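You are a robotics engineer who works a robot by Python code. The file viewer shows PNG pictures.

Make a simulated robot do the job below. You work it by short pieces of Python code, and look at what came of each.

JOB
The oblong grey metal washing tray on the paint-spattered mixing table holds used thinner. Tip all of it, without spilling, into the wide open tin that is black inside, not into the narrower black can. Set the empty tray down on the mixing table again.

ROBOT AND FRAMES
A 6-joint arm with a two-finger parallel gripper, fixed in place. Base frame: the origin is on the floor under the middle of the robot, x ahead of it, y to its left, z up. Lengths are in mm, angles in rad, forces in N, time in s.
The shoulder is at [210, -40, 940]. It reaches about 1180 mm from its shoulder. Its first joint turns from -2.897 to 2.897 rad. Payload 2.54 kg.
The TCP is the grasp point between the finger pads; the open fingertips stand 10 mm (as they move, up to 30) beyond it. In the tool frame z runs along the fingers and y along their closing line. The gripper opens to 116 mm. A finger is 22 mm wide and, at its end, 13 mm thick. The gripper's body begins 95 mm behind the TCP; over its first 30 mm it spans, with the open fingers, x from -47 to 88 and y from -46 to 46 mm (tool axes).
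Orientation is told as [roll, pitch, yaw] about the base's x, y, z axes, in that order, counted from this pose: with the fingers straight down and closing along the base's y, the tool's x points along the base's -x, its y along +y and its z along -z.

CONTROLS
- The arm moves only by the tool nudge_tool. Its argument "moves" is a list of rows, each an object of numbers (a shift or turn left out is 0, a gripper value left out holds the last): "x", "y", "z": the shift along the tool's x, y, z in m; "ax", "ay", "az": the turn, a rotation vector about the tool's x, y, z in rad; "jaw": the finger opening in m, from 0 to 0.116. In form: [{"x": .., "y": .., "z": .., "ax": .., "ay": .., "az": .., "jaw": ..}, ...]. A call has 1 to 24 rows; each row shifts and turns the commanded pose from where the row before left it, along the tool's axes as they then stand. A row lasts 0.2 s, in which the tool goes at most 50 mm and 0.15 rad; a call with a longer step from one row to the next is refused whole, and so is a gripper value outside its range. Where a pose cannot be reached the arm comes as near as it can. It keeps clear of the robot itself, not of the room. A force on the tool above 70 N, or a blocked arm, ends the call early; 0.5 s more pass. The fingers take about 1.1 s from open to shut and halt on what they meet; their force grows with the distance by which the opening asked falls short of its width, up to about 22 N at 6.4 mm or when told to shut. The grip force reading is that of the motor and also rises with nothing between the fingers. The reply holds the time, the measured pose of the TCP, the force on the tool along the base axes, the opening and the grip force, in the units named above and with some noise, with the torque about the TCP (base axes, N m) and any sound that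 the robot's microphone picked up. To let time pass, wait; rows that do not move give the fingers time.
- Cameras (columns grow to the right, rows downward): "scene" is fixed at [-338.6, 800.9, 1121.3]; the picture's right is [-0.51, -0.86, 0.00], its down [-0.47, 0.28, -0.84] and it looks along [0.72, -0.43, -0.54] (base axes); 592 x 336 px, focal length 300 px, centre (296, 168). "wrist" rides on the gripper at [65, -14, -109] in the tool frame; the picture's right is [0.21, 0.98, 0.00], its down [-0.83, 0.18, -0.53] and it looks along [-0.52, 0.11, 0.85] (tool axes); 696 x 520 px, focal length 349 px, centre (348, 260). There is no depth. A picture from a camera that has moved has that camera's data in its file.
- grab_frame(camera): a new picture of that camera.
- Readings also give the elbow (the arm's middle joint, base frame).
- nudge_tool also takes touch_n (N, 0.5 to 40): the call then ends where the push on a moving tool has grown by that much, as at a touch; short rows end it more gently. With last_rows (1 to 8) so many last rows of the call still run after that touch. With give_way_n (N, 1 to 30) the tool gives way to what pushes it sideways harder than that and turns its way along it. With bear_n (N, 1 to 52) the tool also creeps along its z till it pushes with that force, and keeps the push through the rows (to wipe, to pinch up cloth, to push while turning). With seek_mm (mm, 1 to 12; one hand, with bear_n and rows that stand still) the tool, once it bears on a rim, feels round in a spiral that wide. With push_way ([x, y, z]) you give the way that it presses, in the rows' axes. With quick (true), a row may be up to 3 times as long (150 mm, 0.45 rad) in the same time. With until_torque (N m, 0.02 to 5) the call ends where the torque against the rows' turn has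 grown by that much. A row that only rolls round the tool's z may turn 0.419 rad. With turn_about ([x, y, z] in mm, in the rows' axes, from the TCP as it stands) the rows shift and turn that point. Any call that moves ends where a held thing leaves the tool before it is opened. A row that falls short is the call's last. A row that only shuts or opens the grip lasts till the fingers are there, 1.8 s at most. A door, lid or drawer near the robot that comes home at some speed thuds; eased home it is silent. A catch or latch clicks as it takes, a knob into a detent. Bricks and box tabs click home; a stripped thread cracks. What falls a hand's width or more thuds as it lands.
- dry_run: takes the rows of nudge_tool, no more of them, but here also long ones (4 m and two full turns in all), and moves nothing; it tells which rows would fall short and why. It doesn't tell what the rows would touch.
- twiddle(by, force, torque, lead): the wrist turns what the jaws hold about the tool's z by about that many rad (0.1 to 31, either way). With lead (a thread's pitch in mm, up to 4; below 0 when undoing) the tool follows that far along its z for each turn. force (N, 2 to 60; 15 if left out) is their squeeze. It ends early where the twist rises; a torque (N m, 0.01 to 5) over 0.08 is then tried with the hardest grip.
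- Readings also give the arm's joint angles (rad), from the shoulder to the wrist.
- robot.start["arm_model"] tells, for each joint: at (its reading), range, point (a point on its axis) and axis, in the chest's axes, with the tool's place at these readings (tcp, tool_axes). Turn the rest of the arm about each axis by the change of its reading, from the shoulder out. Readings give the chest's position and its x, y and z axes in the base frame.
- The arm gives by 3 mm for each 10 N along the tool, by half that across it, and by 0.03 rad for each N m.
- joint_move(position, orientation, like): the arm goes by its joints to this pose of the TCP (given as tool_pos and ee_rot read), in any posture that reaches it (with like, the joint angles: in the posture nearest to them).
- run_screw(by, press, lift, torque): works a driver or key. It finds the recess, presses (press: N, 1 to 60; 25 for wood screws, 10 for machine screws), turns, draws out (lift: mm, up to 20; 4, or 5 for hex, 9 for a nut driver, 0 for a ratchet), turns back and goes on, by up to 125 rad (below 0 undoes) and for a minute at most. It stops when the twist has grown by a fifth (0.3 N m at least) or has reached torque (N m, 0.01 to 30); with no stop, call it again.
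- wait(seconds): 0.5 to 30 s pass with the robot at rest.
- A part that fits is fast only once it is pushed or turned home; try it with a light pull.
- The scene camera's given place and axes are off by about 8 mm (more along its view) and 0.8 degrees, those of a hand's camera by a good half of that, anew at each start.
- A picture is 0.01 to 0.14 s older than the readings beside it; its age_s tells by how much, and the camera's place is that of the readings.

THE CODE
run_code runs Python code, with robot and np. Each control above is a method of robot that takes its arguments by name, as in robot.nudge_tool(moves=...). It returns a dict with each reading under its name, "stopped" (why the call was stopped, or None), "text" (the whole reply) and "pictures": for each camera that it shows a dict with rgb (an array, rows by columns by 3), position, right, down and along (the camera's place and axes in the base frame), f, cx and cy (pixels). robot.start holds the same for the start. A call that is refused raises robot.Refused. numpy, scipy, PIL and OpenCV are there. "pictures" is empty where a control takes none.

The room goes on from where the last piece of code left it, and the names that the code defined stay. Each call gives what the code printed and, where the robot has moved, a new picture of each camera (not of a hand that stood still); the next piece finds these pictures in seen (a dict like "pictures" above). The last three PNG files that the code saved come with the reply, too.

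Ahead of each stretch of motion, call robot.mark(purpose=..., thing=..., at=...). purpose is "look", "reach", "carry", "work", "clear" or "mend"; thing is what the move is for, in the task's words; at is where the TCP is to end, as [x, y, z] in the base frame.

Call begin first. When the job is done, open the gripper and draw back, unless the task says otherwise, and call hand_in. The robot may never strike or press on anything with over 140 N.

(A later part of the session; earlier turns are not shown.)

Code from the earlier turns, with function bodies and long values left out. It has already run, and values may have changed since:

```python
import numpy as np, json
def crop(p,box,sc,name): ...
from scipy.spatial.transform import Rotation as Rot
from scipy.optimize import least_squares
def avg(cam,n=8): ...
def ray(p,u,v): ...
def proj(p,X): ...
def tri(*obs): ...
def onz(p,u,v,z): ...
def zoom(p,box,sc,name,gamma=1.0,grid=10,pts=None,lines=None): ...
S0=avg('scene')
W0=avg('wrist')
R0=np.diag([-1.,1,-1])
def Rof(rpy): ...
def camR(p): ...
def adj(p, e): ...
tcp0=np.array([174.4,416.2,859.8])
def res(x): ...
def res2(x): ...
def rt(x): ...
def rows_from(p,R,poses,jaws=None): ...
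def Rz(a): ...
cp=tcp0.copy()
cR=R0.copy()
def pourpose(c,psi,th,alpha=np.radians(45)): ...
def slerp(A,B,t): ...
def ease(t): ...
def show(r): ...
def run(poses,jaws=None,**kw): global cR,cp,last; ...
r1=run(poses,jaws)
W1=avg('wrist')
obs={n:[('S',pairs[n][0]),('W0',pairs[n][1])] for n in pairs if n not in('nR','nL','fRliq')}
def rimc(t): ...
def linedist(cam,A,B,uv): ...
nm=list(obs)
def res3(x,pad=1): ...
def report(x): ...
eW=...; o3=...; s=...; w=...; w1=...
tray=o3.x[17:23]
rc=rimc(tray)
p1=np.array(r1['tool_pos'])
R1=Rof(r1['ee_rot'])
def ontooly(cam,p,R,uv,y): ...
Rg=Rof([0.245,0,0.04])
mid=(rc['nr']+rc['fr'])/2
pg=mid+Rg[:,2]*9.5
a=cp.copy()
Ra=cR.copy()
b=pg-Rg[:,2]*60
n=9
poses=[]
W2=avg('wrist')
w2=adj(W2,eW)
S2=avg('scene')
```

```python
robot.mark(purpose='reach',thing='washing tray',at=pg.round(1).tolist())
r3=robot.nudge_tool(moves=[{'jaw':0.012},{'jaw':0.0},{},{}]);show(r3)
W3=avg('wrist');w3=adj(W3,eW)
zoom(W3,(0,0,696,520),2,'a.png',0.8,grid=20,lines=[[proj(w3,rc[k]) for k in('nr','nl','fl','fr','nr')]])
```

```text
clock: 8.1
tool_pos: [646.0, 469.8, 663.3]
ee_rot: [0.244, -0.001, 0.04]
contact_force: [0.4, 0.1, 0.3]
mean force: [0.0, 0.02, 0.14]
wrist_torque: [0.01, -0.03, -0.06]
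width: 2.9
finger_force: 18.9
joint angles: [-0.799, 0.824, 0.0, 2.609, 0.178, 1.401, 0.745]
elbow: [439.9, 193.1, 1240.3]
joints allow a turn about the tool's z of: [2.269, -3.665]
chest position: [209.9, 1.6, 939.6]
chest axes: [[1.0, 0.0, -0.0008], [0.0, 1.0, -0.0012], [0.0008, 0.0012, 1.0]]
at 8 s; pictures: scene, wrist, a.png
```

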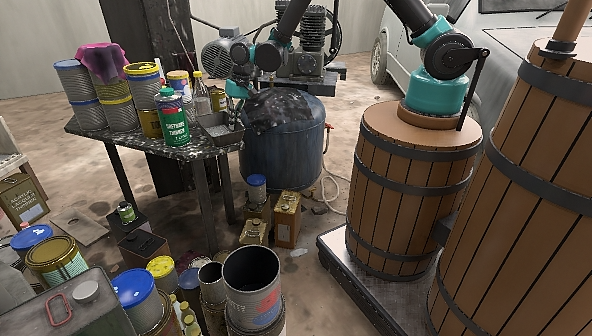

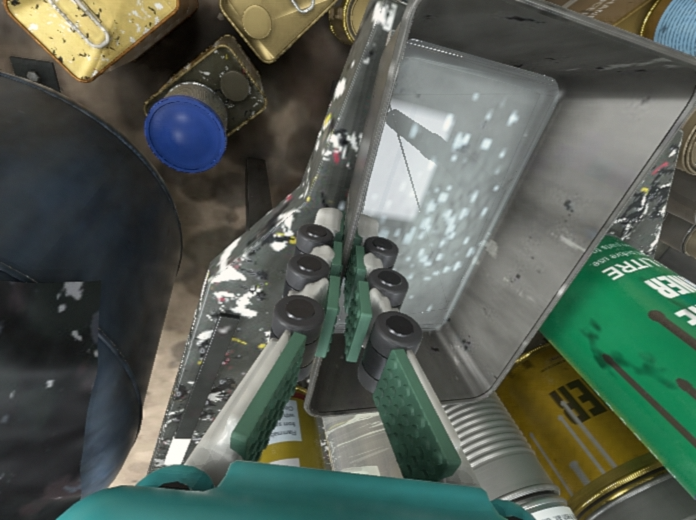

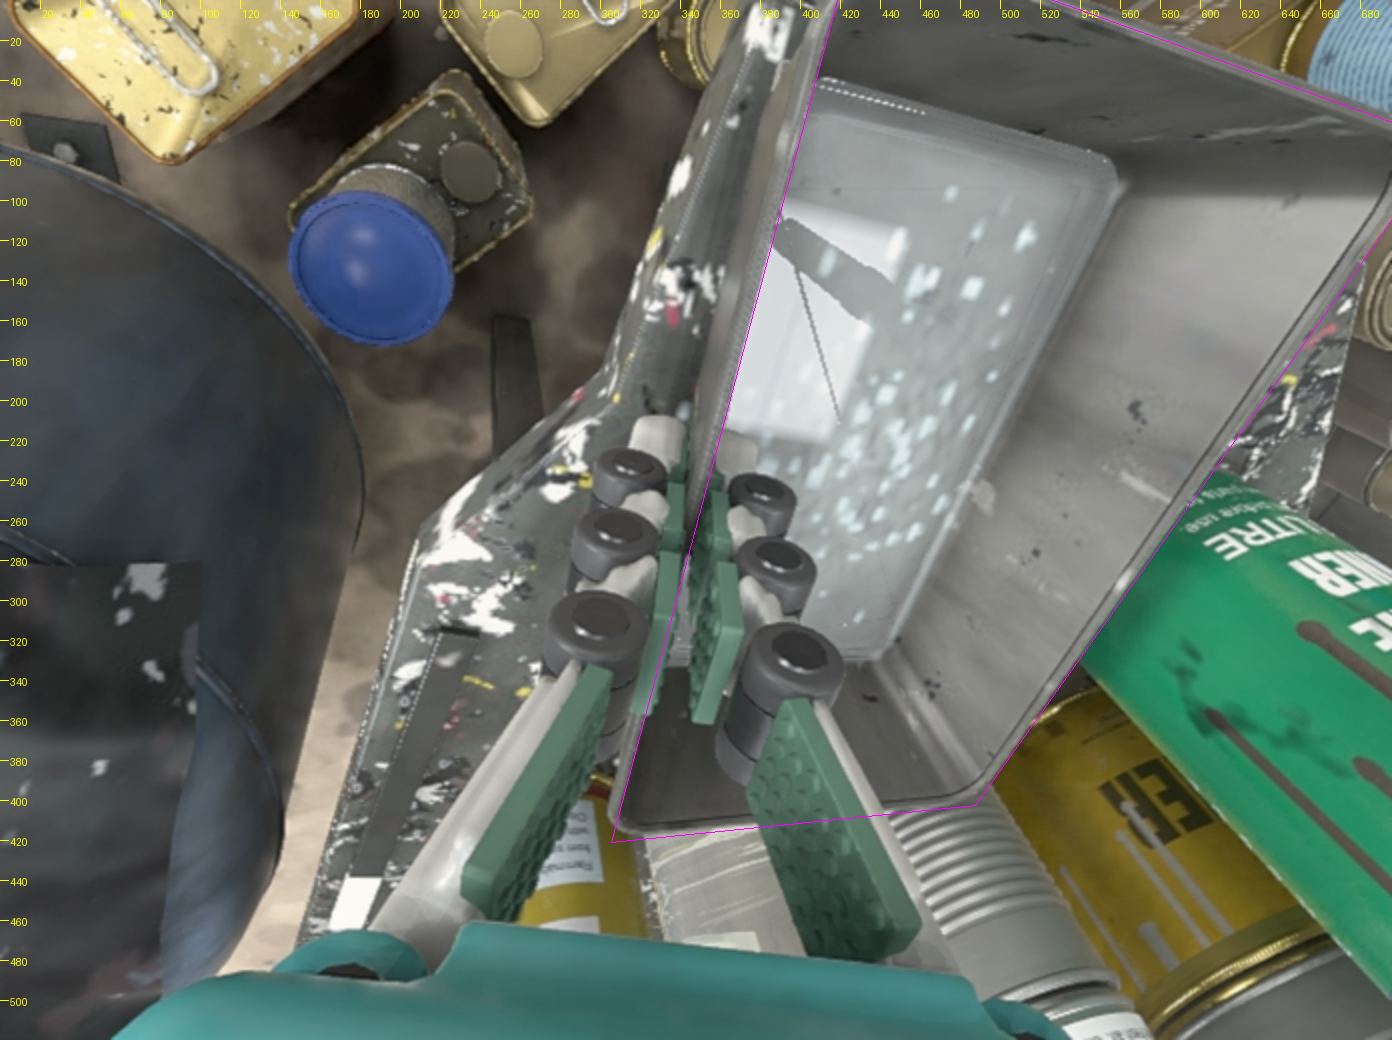

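```python
tgt=pg+[-6,-2,40]
robot.mark(purpose='carry',thing='washing tray',at=tgt.round(1).tolist())
a=cp.copy();n=7
poses=[(a+np.array([-6*ease(i/n)**3,-2*ease(i/n)**3,40*ease(i/n)]),Rg) for i in range(1,n+1)]
poses+= [poses[-1]]*2
r4=run(poses)
W4=avg('wrist');w4=adj(W4,eW)
p3=np.array(r3['tool_pos']);R3=Rof(r3['ee_rot'])
rt_={k:R3.T@(v+[0,-1.5,0]-p3) for k,v in rc.items()}   # rim corners in tool frame
def overlay(W,r,name,extra=[],sc=2,box=(0,0,696,520),g=0.8):
    c=adj(W,eW);p=np.array(r['tool_pos']);R=Rof(r['ee_rot'])
    L=[[proj(c,p+R@rt_[k]) for k in('nr','nl','fl','fr','nr')]]+[proj(c,e) for e in extra]
    zoom(W,box,sc,name,g,grid=20,lines=L)
overlay(W4,r4,'a.png')
S4=avg('scene');zoom(S4,(170,70,270,170),11,'b.png',0.7)
```

```text
clock: 9.9
tool_pos: [640.9, 468.2, 702.1]
ee_rot: [0.239, -0.002, 0.041]
contact_force: [-0.2, 0.2, -1.6]
mean force: [0.06, -0.21, -0.92]
wrist_torque: [-0.07, -0.03, -0.01]
width: 2.9
finger_force: 19.7
joint angles: [-0.806, 0.74, 0.0, 2.545, 0.175, 1.401, 0.75]
elbow: [414.3, 179.3, 1271.5]
joints allow a turn about the tool's z of: [2.269, -3.665]
chest position: [209.9, 1.6, 939.6]
chest axes: [[1.0, 0.0, -0.0009], [0.0, 1.0, -0.0012], [0.0009, 0.0012, 1.0]]
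cmd [640.9 468.1 703.2] [0.245 0.    0.04 ]
at 10 s; pictures: scene, wrist, a.png, b.png
```

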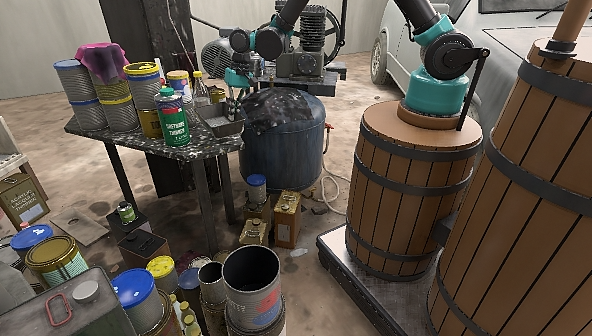

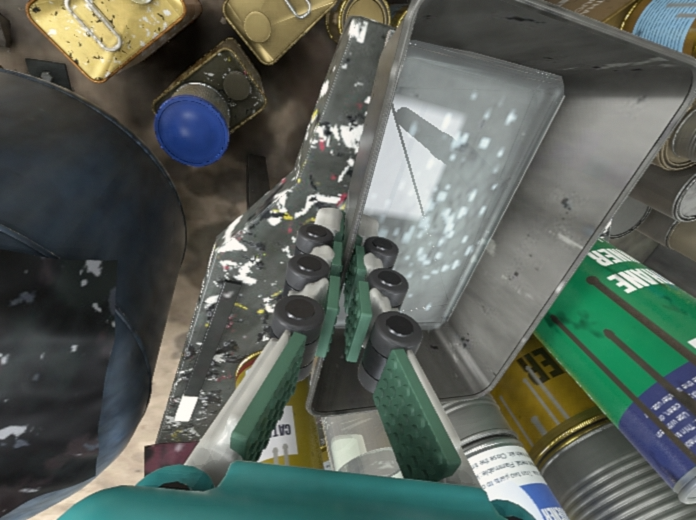

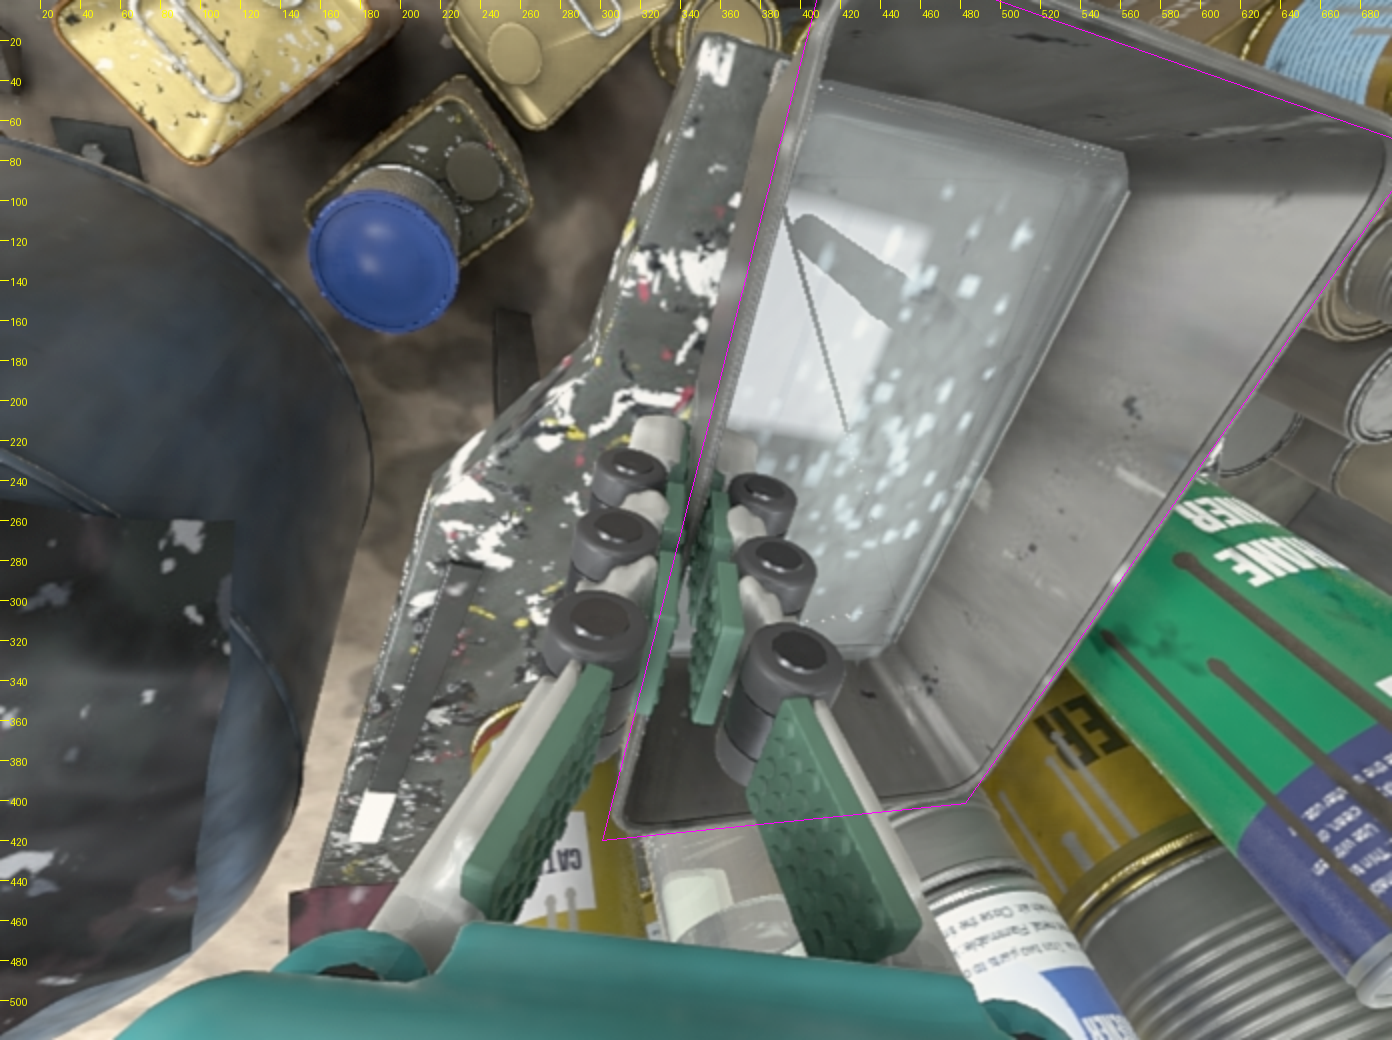

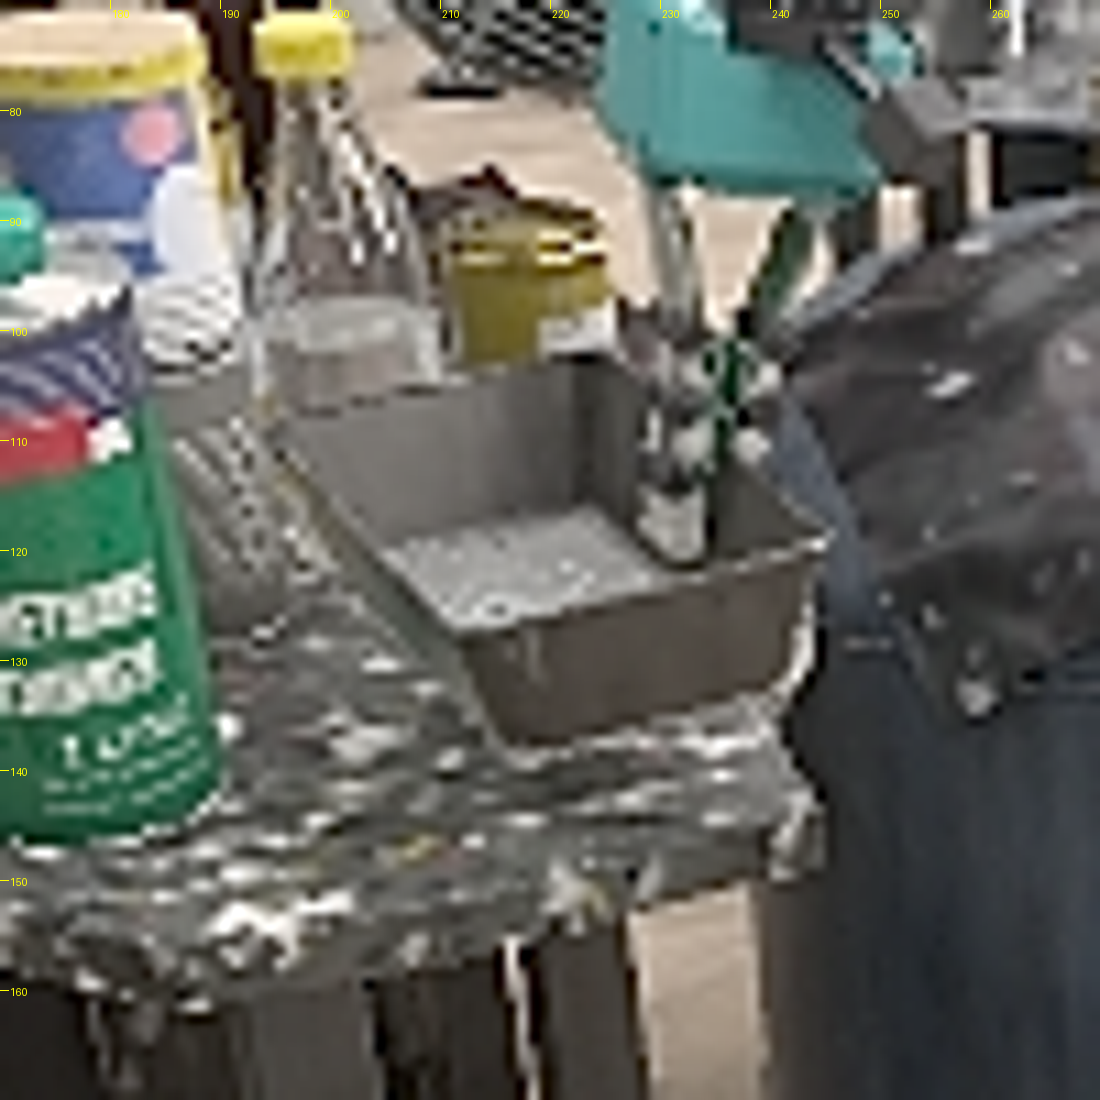

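```python
for z in (380,450,520):
    P=np.array([onz(w,*uv,z) for uv in[(562,25),(570,58),(600,77),(640,62),(672,25),(680,0),(566,0)]])
    f=least_squares(lambda x:np.linalg.norm(P[:,:2]-x[:2],axis=1)-x[2],[0,800,80]);print('grey lid at z',z,f.x.round())
    P=np.array([onz(w,*uv,z) for uv in[(440,95),(447,67),(470,42),(505,31),(446,125),(467,141)]])
    f=least_squares(lambda x:np.linalg.norm(P[:,:2]-x[:2],axis=1)-x[2],[120,640,80]);print('  stack under tin z',z,f.x.round())
print('tall can foot',[onz(w,*uv,382).round() for uv in[(640,160),(660,95)]])
for z in(620,660,700):print('tall can top',z,[onz(s,*uv,z).round() for uv in[(100,267),(128,336),(0,320)]])
tin=np.array([121,642,527.5])
p4=np.array(r4['tool_pos']);R4=Rof(r4['ee_rot'])
Mt=Rz(0.04)
ctr=np.array([tray[0],tray[1]-1,tray[2]])
def tp(x,y,z): return Rg.T@(ctr+Mt@np.array([x,y,z])-pg)    # tray point in tool frame
lipT=tp(97.5-3,60-3,-2)
bodyT=np.array([tp(sx*a,sy*b,z-(2 if sy>0 else 0)) for a,b,z in((98,61,0),(84,47,-55)) for sx in(-1,1) for sy in(-1,1)])
alpha=np.radians(45)
def pp(c,beta,th):
    ax=Mt@np.array([-np.sin(alpha),np.cos(alpha),0])
    R=Rz(beta-alpha-0.04)@Rot.from_rotvec(th*ax).as_matrix()@Rg
    return np.array(c)-R@lipT,R
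for th in(0,15,30,45,60,75,90,100):
    p,R=pp([116,642,580],0,np.radians(th));B=p+bodyT@R.T
    print(th,'tcp',p.round(),'lowest',B[np.argmin(B[:,2])].round(),'near-left',B[1].round(),B[5].round(),'wrist',(p-245*R[:,2]).round())
```

```text
grey lid at z 380 [-16. 770.  80.]
  stack under tin z 380 [118. 634.  79.]
grey lid at z 450 [ -3. 727.  71.]
  stack under tin z 450 [116. 607.  70.]
grey lid at z 520 [ 10. 684.  62.]
  stack under tin z 520 [113. 580.  61.]
tall can foot [array([161., 933., 382.]), array([ 64., 896., 382.])]
tall can top 620 [array([203., 933., 620.]), array([ 23., 900., 620.]), array([ 164., 1085.,  620.])]
tall can top 660 [array([160., 922., 660.]), array([ -6., 892., 660.]), array([ 124., 1063.,  660.])]
tall can top 700 [array([117., 912., 700.]), array([-35., 884., 700.]), array([  84., 1040.,  700.])]
0 tcp [-31. 628. 573.] lowest [-17. 761. 525.] near-left [-17. 781. 580.] [-17. 761. 525.] wrist [-73. 586. 810.]
15 tcp [-28. 628. 611.] lowest [ 88. 642. 531.] near-left [-13. 781. 614.] [-27. 761. 561.] wrist [ -7. 586. 852.]
30 tcp [-15. 628. 647.] lowest [ 76. 642. 540.] near-left [  1. 781. 647.] [-27. 761. 599.] wrist [ 67. 586. 874.]
45 tcp [  7. 628. 679.] lowest [ 67. 642. 551.] near-left [ 22. 781. 674.] [-17. 761. 635.] wrist [145. 586. 877.]
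60 tcp [ 36. 628. 704.] lowest [ 61. 642. 565.] near-left [ 49. 781. 695.] [  2. 761. 668.] wrist [221. 586. 859.]
75 tcp [ 71. 628. 720.] lowest [117. 642. 575.] near-left [ 82. 781. 709.] [ 28. 761. 695.] wrist [290. 586. 823.]
90 tcp [109. 628. 727.] lowest [116. 642. 575.] near-left [116. 781. 713.] [ 61. 761. 713.] wrist [346. 586. 769.]
100 tcp [134. 628. 726.] lowest [115. 642. 575.] near-left [139. 781. 711.] [ 85. 761. 721.] wrist [376. 586. 726.]
at 10 s; pictures: none, as the robot has not moved
```

```python
def ss(t,a,b): u=np.clip((t-a)/(b-a),0,1);return u*u*(3-2*u)
lip0=cp+cR@lipT; lip1=np.array([116,642,600.]);th1=np.radians(14)
b0=alpha+0.04
n=24;poses=[]
for i in range(1,n+1):
    u=ease(i/n)
    c=np.array([lip0[0]+(lip1[0]-lip0[0])*u,lip0[1]+(lip1[1]-lip0[1])*ss(u,0.25,1),lip0[2]+(lip1[2]-lip0[2])*ss(u,0.38,1.0)])
    poses.append(pp(c,b0*(1-ss(u,0.15,0.95)),th1*ss(u,0.55,1)))
rows=rows_from(cp,cR,poses)
print(max(np.linalg.norm([r['x'],r['y'],r['z']]) for r in rows),max(np.linalg.norm([r['ax'],r['ay'],r['az']]) for r in rows))
for p,R in poses[::2]:
    B=p+bodyT@R.T;print(p.round(),'xmax',B[:,0].max().round(),'ymax',B[:,1].max().round(),'zmin',B[:,2].min().round())
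d=robot.dry_run(moves=rows);print(d['text'])
if 'every row is in reach' in d['text']:
    robot.mark(purpose='carry',thing='washing tray',at=poses[-1][0].round(1).tolist())
    r5=run(poses)
    def circ(c,r):return np.array([c+[r*np.cos(a),r*np.sin(a),0] for a in np.linspace(0,2*np.pi,50)])
    W5=avg('wrist');overlay(W5,r5,'a.png',[circ(tin,68.5)])
    S5=avg('scene');zoom(S5,(170,150,350,336),6,'b.png',0.7,lines=[proj(s,circ(tin,68.5))])
```

```text
0.05314277294749577 0.10059145762262552
[638. 468. 703.] xmax 736.0 ymax 590.0 zmin 655.0
[618. 468. 703.] xmax 716.0 ymax 590.0 zmin 655.0
[577. 468. 703.] xmax 675.0 ymax 590.0 zmin 655.0
[520. 469. 703.] xmax 618.0 ymax 590.0 zmin 655.0
[442. 477. 703.] xmax 545.0 ymax 599.0 zmin 655.0
[348. 501. 701.] xmax 468.0 ymax 636.0 zmin 653.0
[252. 539. 680.] xmax 388.0 ymax 685.0 zmin 632.0
[164. 578. 656.] xmax 311.0 ymax 730.0 zmin 601.0
[ 91. 608. 640.] xmax 241.0 ymax 762.0 zmin 574.0
[ 34. 624. 632.] xmax 185.0 ymax 777.0 zmin 557.0
[ -5. 628. 629.] xmax 145.0 ymax 781.0 zmin 551.0
[-26. 628. 629.] xmax 124.0 ymax 781.0 zmin 550.0
every row is in reach
Traceback (most recent call last):
  File "code17", line 17, in <module>
    r5=run(poses)
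  File "code8", line 7, in run
    r=robot.nudge_tool(moves=rows_from(cp,cR,poses,jaws),**kw)
Refused: row 12 steps farther than a row can; nothing moved
at 10 s; pictures: scene, wrist
```

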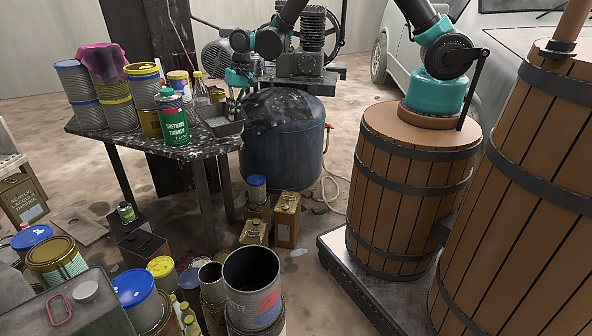

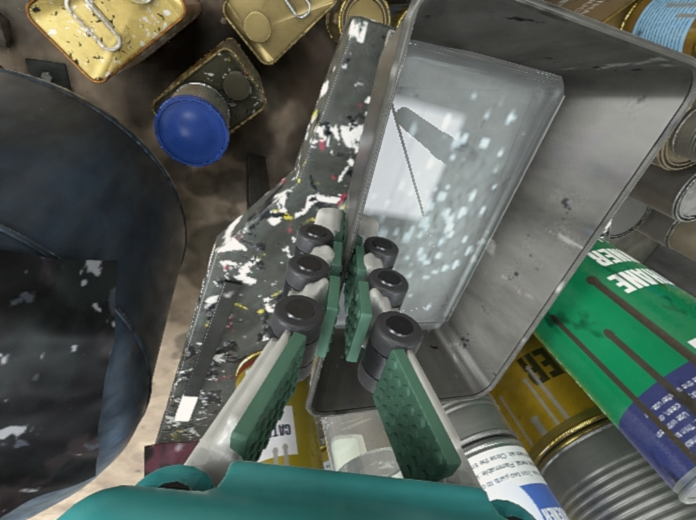

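```python
th1=np.radians(10)
def carry(u):
    c=np.array([lip0[0]+(lip1[0]-lip0[0])*u,lip0[1]+(lip1[1]-lip0[1])*ss(u,0.25,1),lip0[2]+(lip1[2]-lip0[2])*ss(u,0.38,1.0)])
    return pp(c,b0*(1-ss(u,0.15,0.95)),th1*ss(u,0.55,1))
def sample(fn,n,ra,rb,wrot=300):
    U=np.linspace(0,1,401);P=[fn(u) for u in U]
    ds=[max(np.linalg.norm(P[i+1][0]-P[i][0]),wrot*Rot.from_matrix(P[i][1].T@P[i+1][1]).magnitude()) for i in range(400)]
    S=np.r_[0,np.cumsum(ds)]
    k=np.arange(n)+0.5;v=np.minimum(1,np.minimum(k/ra,(n-k)/rb));v=np.cumsum(v)/v.sum()
    return [fn(np.interp(x*S[-1],S,U)) for x in v]
poses=sample(carry,24,7,8)
rows=rows_from(cp,cR,poses)
print([round(1000*np.linalg.norm([r['x'],r['y'],r['z']])) for r in rows],max(np.linalg.norm([r['ax'],r['ay'],r['az']]) for r in rows))
def circ(c,r):return np.array([c+[r*np.cos(a),r*np.sin(a),0] for a in np.linspace(0,2*np.pi,50)])
robot.mark(purpose='carry',thing='washing tray',at=poses[-1][0].round(1).tolist())
r5=run(poses)
W5=avg('wrist');overlay(W5,r5,'a.png',[circ(tin,68.5)])
S5=avg('scene');zoom(S5,(170,150,350,336),6,'b.png',0.7,lines=[proj(s,circ(tin,68.5))])
```

```text
[3, 9, 15, 21, 28, 34, 40, 43, 43, 43, 43, 43, 43, 43, 43, 43, 40, 35, 29, 24, 19, 13, 8, 3] 0.08211479005693365
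clock: 15.2
tool_pos: [-31.0, 627.6, 619.5]
ee_rot: [0.121, 0.123, -0.789]
contact_force: [-0.5, 0.5, -1.9]
wrist_torque: [-0.04, 0.06, 0.0]
width: 2.9
finger_force: 19.0
joint angles: [-1.941, 0.951, 0.0, 2.59, -0.063, 1.408, 2.742]
elbow: [78.2, 297.0, 1197.7]
joints allow a turn about the tool's z of: [0.175, -5.76]
chest position: [210.5, 1.8, 939.5]
chest axes: [[1.0, 0.0, -0.0002], [0.0, 1.0, -0.0019], [0.0002, 0.0019, 1.0]]
cmd [-30.3 628.2 618.5] [ 0.121  0.123 -0.793]
at 15 s; pictures: scene, wrist, a.png, b.png
```

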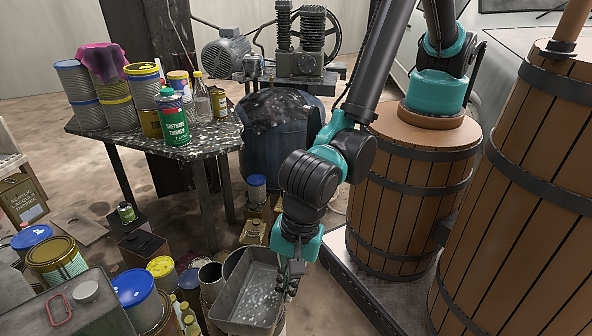

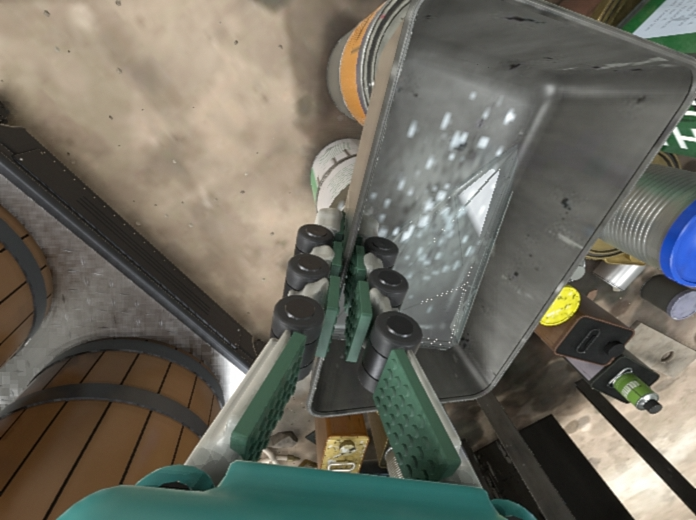

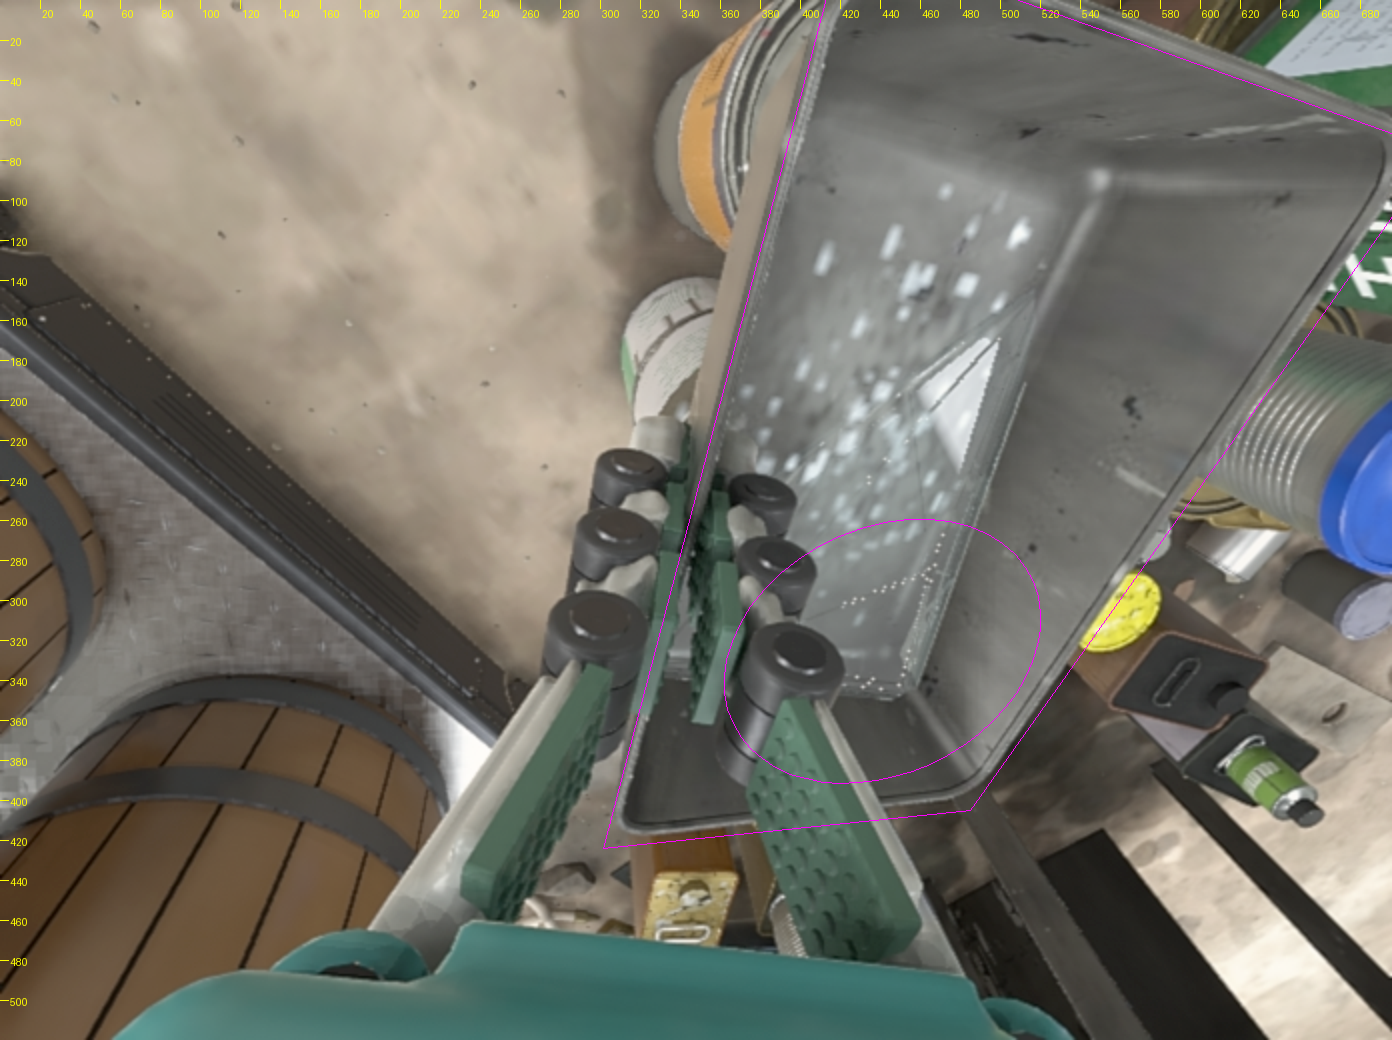

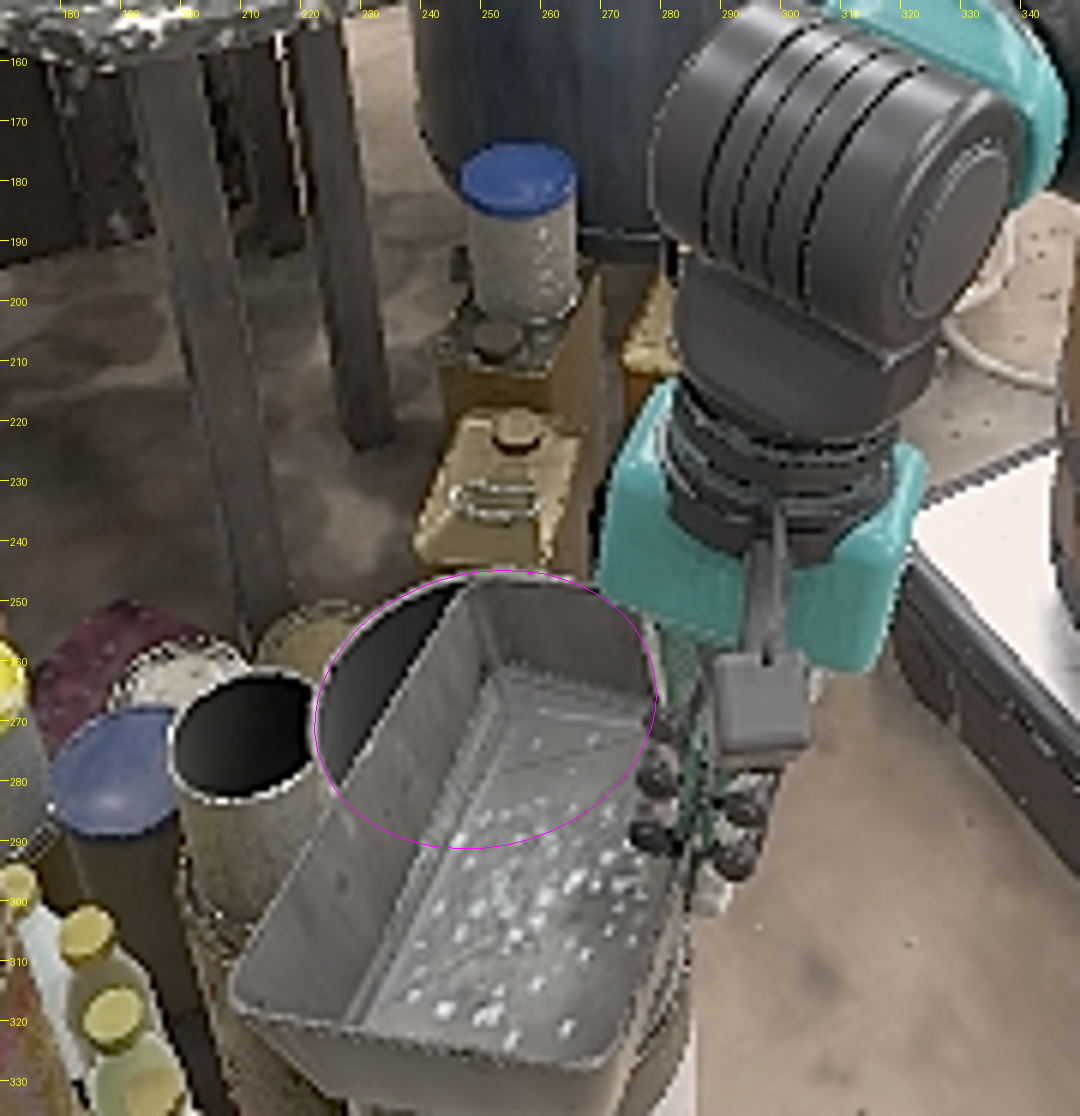

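```python
w5=adj(W5,eW)
X={n:o3.x[23+3*i:26+3*i] for i,n in enumerate(nm)}
print('green cap pred',proj(w5,X['gs']).round(1),'cap pred',proj(w5,X['cap']).round(1))
p5=np.array(r5['tool_pos']);R5=Rof(r5['ee_rot'])
lip=p5+R5@lipT;print('lip',lip.round(1),proj(s,lip).round(1),proj(w5,lip).round(1))
print('tri lip',tri((s,248.5,246.5),(w5,486,394)))
print('tri near-left',tri((s,208.5,317),(w5,693,68)))
print('model near-left',(p5+R5@tp(-94.5,57,-2)).round(1))
zoom(W5,(520,260,696,440),6,'a.png',0.8,pts=[proj(w5,X['gs'])])
zoom(S5,(195,230,305,336),10,'b.png',0.7,pts=[proj(s,lip),proj(s,p5)],lines=[[proj(s,p5+R5@bodyT[k]) for k in(0,1,3,2,0)]])
def lipz(th): return np.interp(th,[10,28,45,60,75,110],[600,583,570,560,556,556])
def lipx(th): return np.interp(th,[10,30,60,100],[116,114,119,121])
def pour(th): return pp([lipx(th),642,lipz(th)],0,np.radians(th))
ths=np.arange(14,103,4)
print(robot.dry_run(moves=rows_from(cp,cR,[pour(t) for t in ths]))['text'])
for th in(20,28,36,45,60,75,90,100):
    p,R=pour(th);B=p+bodyT@R.T
    print(th,p.round(),'lowest',B[np.argmin(B[:,2])].round())
```

```text
green cap pred [651.4 407. ] cap pred [346.8 449.1]
lip [115.3 641.9 601. ] [250.1 247. ] [482.3 399.5]
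tri lip (array([121.9, 644.4, 595.6]), [array([-0.4,  0.6]), array([-0.7,  2.4])])
tri near-left (array([-18.1, 775.4, 622.4]), [array([0.7, 2. ]), array([6.3, 7.2])])
model near-left [-16.9 775.1 624.2]
every row is in reach
20 [-26. 628. 634.] lowest [ 83. 642. 544.]
28 [-19. 628. 646.] lowest [ 76. 642. 541.]
36 [ -8. 628. 658.] lowest [ 71. 642. 541.]
45 [  7. 628. 669.] lowest [ 67. 642. 541.]
60 [ 39. 628. 684.] lowest [ 64. 642. 545.]
75 [ 75. 628. 696.] lowest [121. 642. 551.]
90 [113. 628. 703.] lowest [120. 642. 551.]
100 [139. 628. 702.] lowest [120. 642. 551.]
at 15 s; pictures: scene, wrist, a.png, b.png
```

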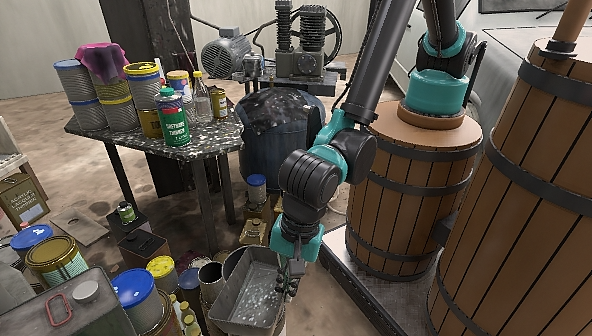

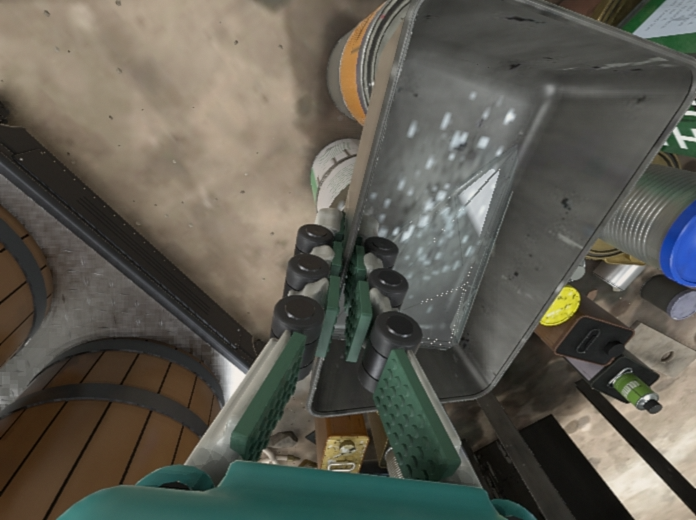

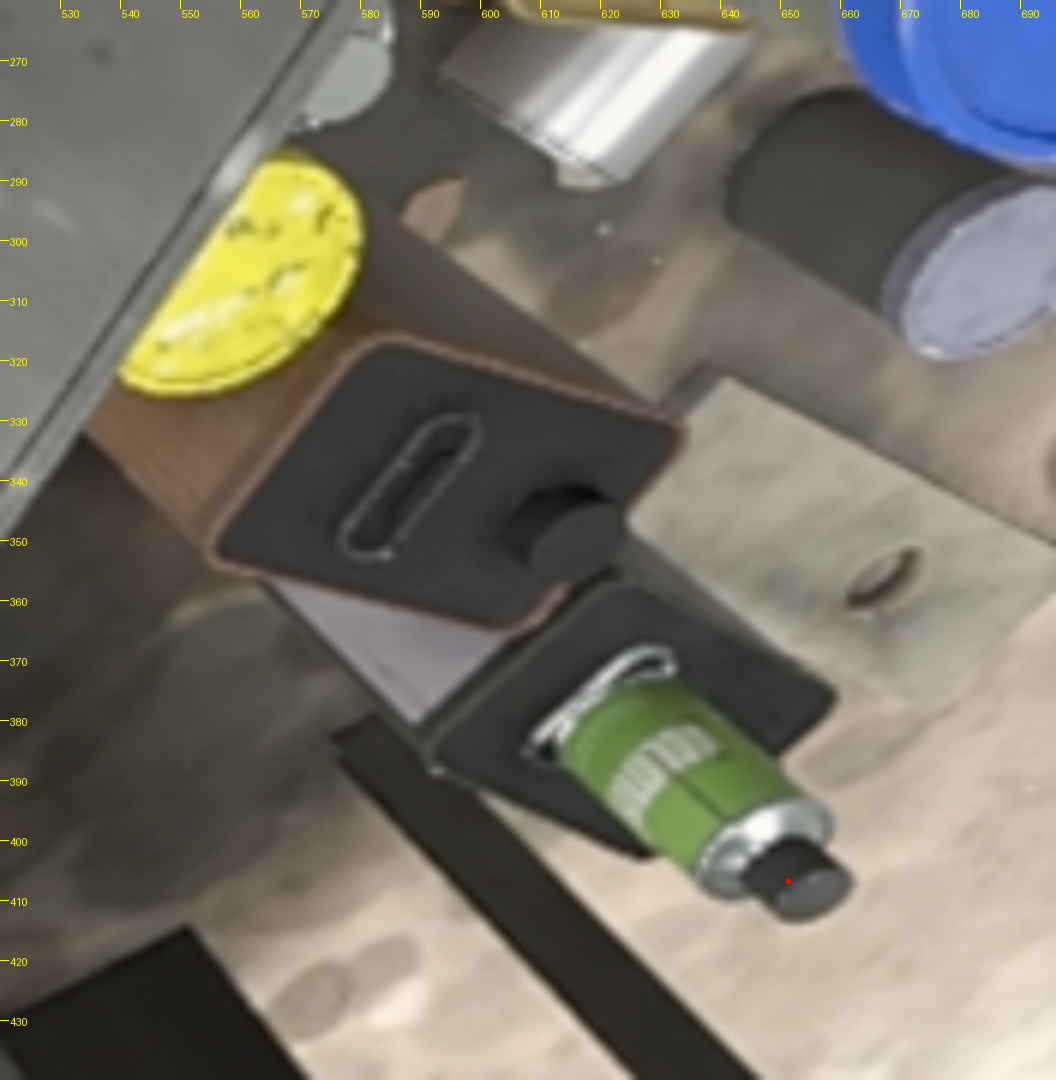

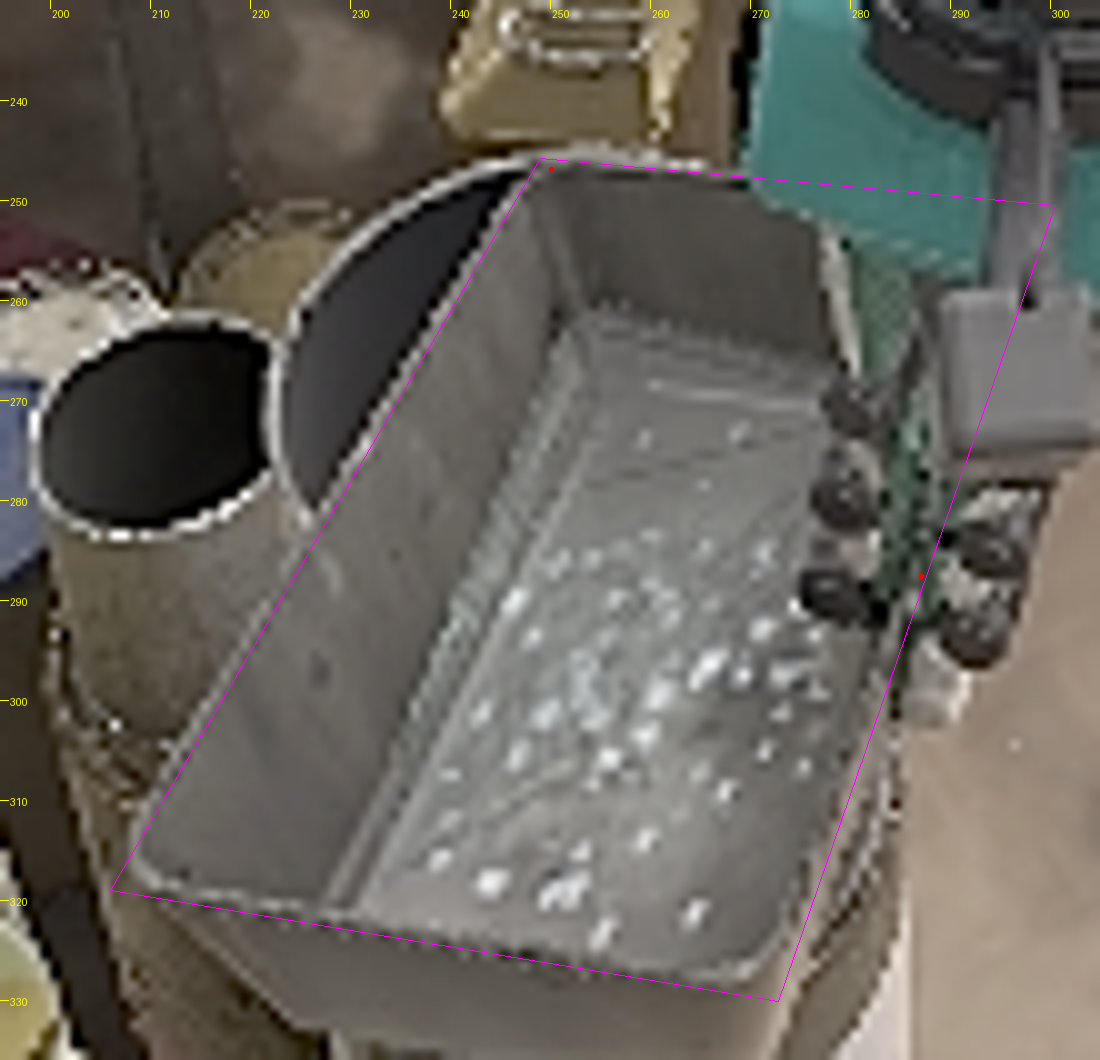

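```python
def lipz(th): return np.interp(th,[10,28,45,60,75,110],[600,585,572,562,558,558])
steps=[1,2,3,3,3,3,2.5,2,1.5]+[1.1]*15
ths=10+np.cumsum(steps);print(ths)
poses=[pour(t) for t in ths]
robot.mark(purpose='work',thing='thinner from the washing tray into the wide open tin',at=poses[-1][0].round(1).tolist())
r6=run(poses)
W6=robot.grab_frame(camera='wrist')['pictures']['wrist'];S6=robot.grab_frame(camera='scene')['pictures']['scene']
overlay(W6,r6,'a.png',[circ(tin,68.5)])
zoom(S6,(170,150,350,336),6,'b.png',0.7,lines=[proj(s,circ(tin,68.5))])
```

```text
[11.  13.  16.  19.  22.  25.  27.5 29.5 31.  32.1 33.2 34.3 35.4 36.5 37.6 38.7 39.8 40.9 42.  43.1 44.2 45.3 46.4 47.5]
clock: 20.5
tool_pos: [11.1, 627.6, 674.1]
ee_rot: [-0.407, 0.545, -0.974]
contact_force: [-0.5, -0.3, -1.8]
wrist_torque: [-0.05, 0.03, -0.01]
width: 2.9
finger_force: 19.6
joint angles: [-1.655, 0.892, 0.0, 2.667, 0.635, 1.347, 2.44]
elbow: [181.1, 305.4, 1222.3]
joints allow a turn about the tool's z of: [0.524, -5.411]
chest position: [210.6, 1.8, 939.4]
chest axes: [[1.0, 0.0, -0.0004], [0.0, 1.0, -0.0019], [0.0004, 0.0019, 1.0]]
cmd [ 12.1 628.2 674.1] [-0.412  0.548 -0.977]
at 21 s; pictures: scene, wrist, a.png, b.png
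```

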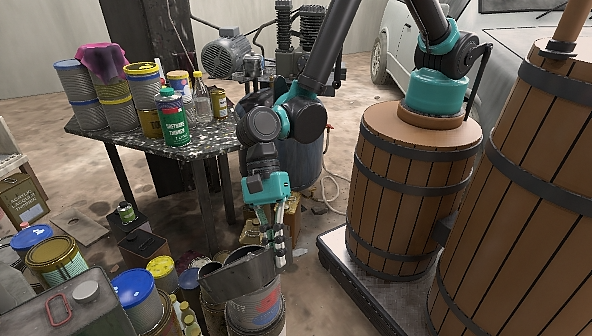

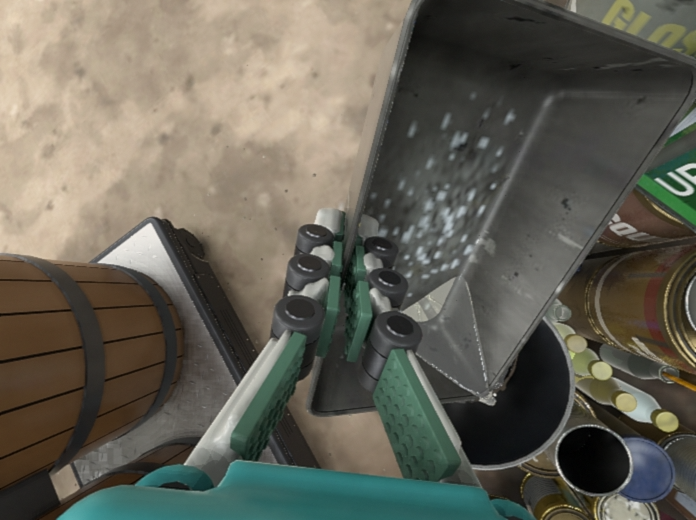

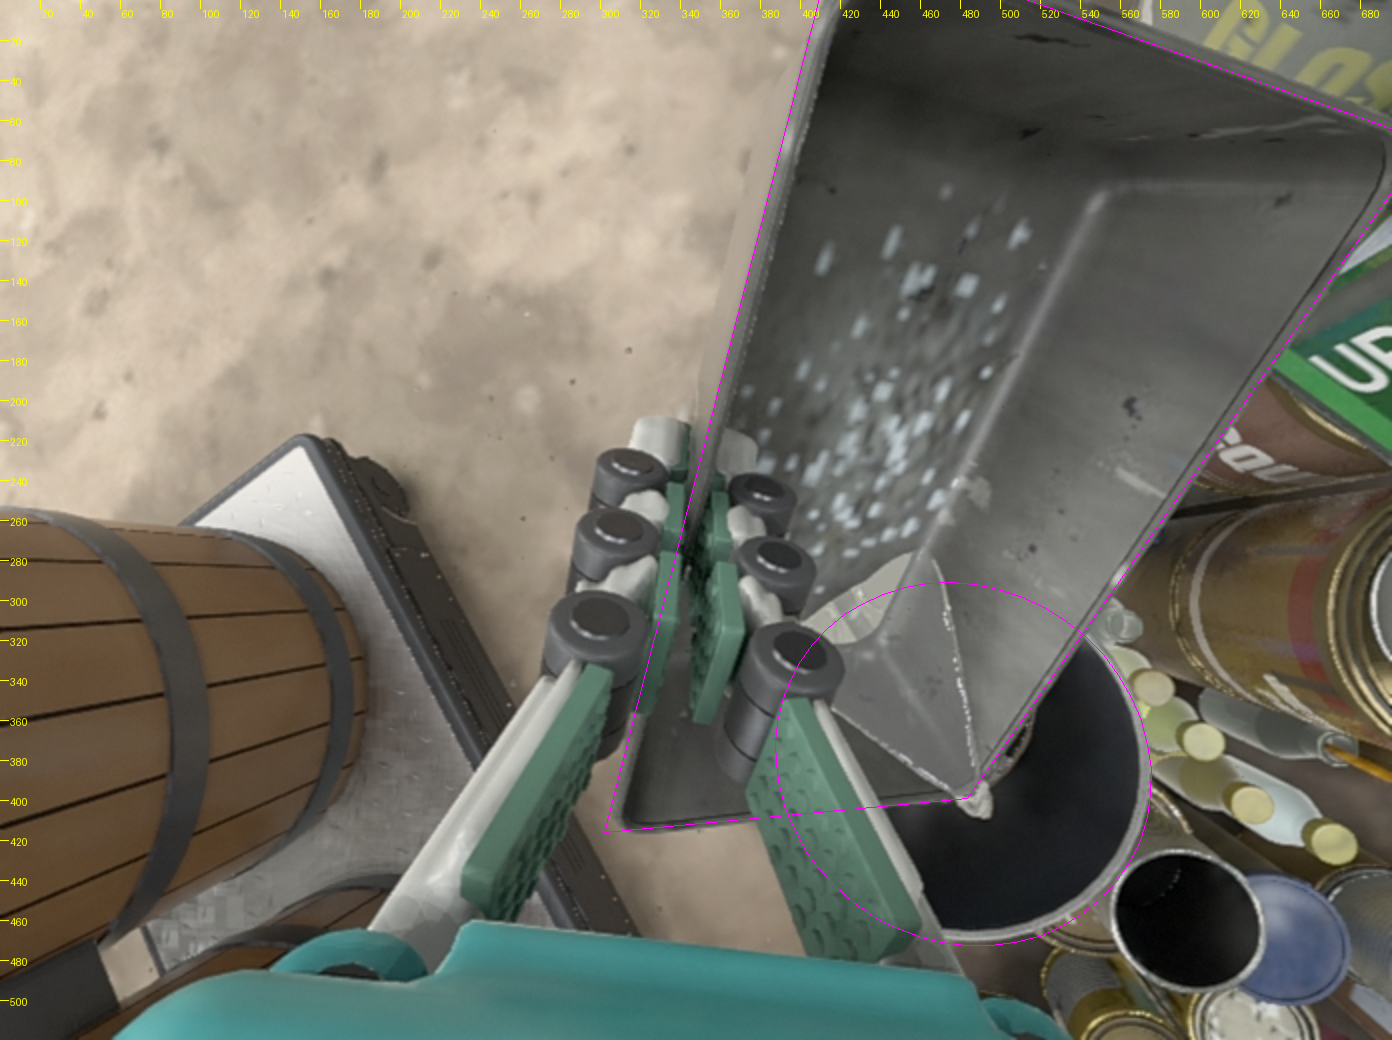

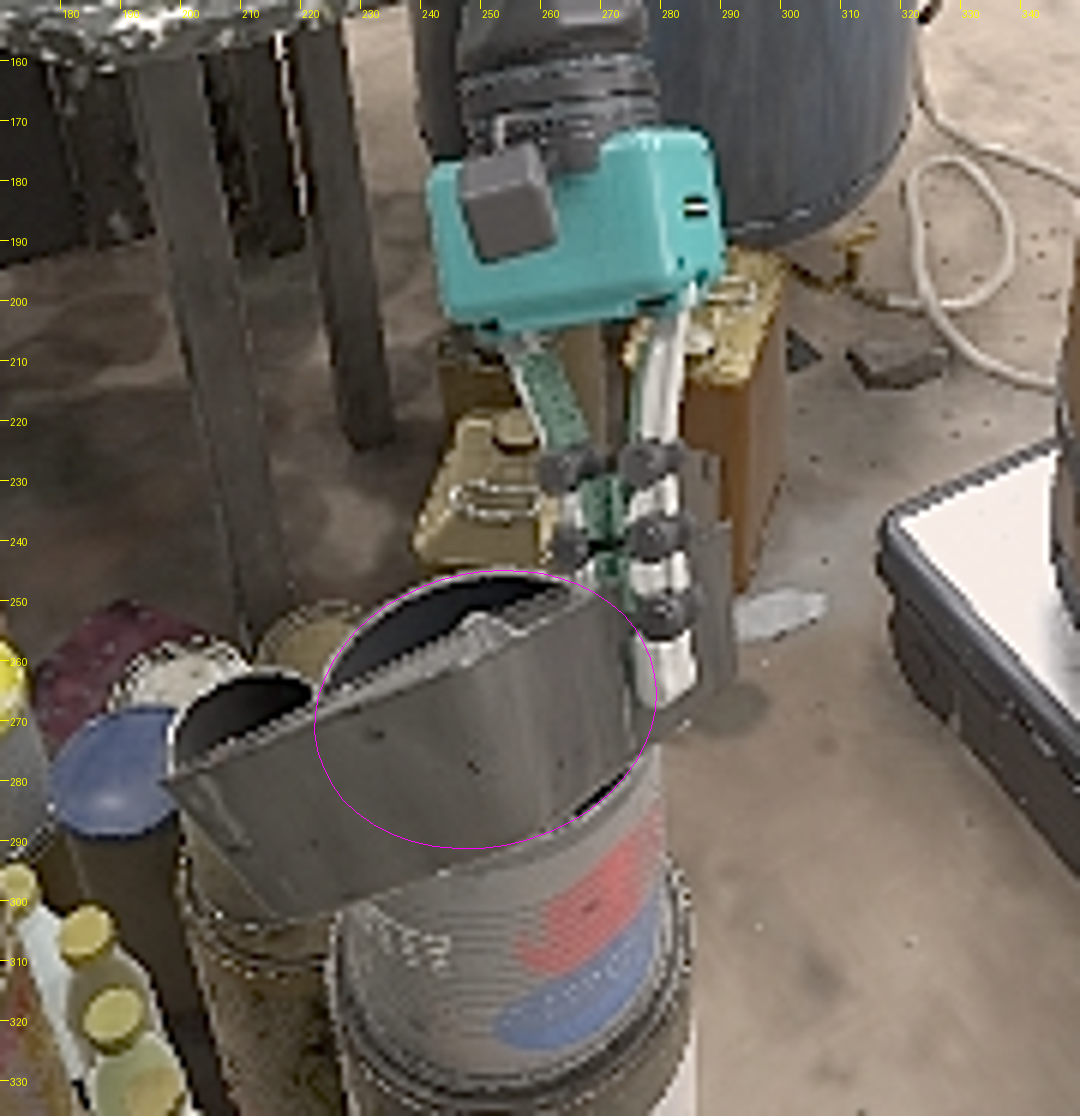

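```python
steps=[1,1.3,1.5,1.5,1.5,1.5,1.7,1.8,2,2,2.2,2.4,2.6,2.8,3,3,3,3,3,3,2.5,2,1.2,0.5]
ths=47.5+np.cumsum(steps);print(ths)
poses=[pour(t) for t in ths];thN=ths[-1]
robot.mark(purpose='work',thing='thinner from the washing tray into the wide open tin',at=poses[-1][0].round(1).tolist())
r7=run(poses)
W7=robot.grab_frame(camera='wrist')['pictures']['wrist'];S7=robot.grab_frame(camera='scene')['pictures']['scene']
zoom(W7,(330,220,630,520),4,'a.png',0.6)
zoom(S7,(170,150,350,336),6,'b.png',0.7)
```

```text
[48.5 49.8 51.3 52.8 54.3 55.8 57.5 59.3 61.3 63.3 65.5 67.9 70.5 73.3 76.3 79.3 82.3 85.3 88.3 91.3 93.8 95.8 97.  97.5]
clock: 26.0
tool_pos: [132.7, 627.4, 704.9]
ee_rot: [-1.509, 0.775, -1.703]
contact_force: [0.9, 0.3, -1.9]
wrist_torque: [-0.03, -0.02, 0.01]
width: 2.9
finger_force: 18.9
joint angles: [-1.316, 1.223, 0.0, 2.813, 1.527, 1.651, 2.36]
elbow: [314.7, 365.5, 1091.6]
joints allow a turn about the tool's z of: [0.524, -5.236]
chest position: [210.8, 1.9, 939.4]
chest axes: [[1.0, 0.0, -0.0006], [0.0, 1.0, -0.002], [0.0006, 0.002, 1.0]]
cmd [133.  628.2 705. ] [-1.51   0.777 -1.701]
at 26 s; pictures: scene, wrist, a.png, b.png
```

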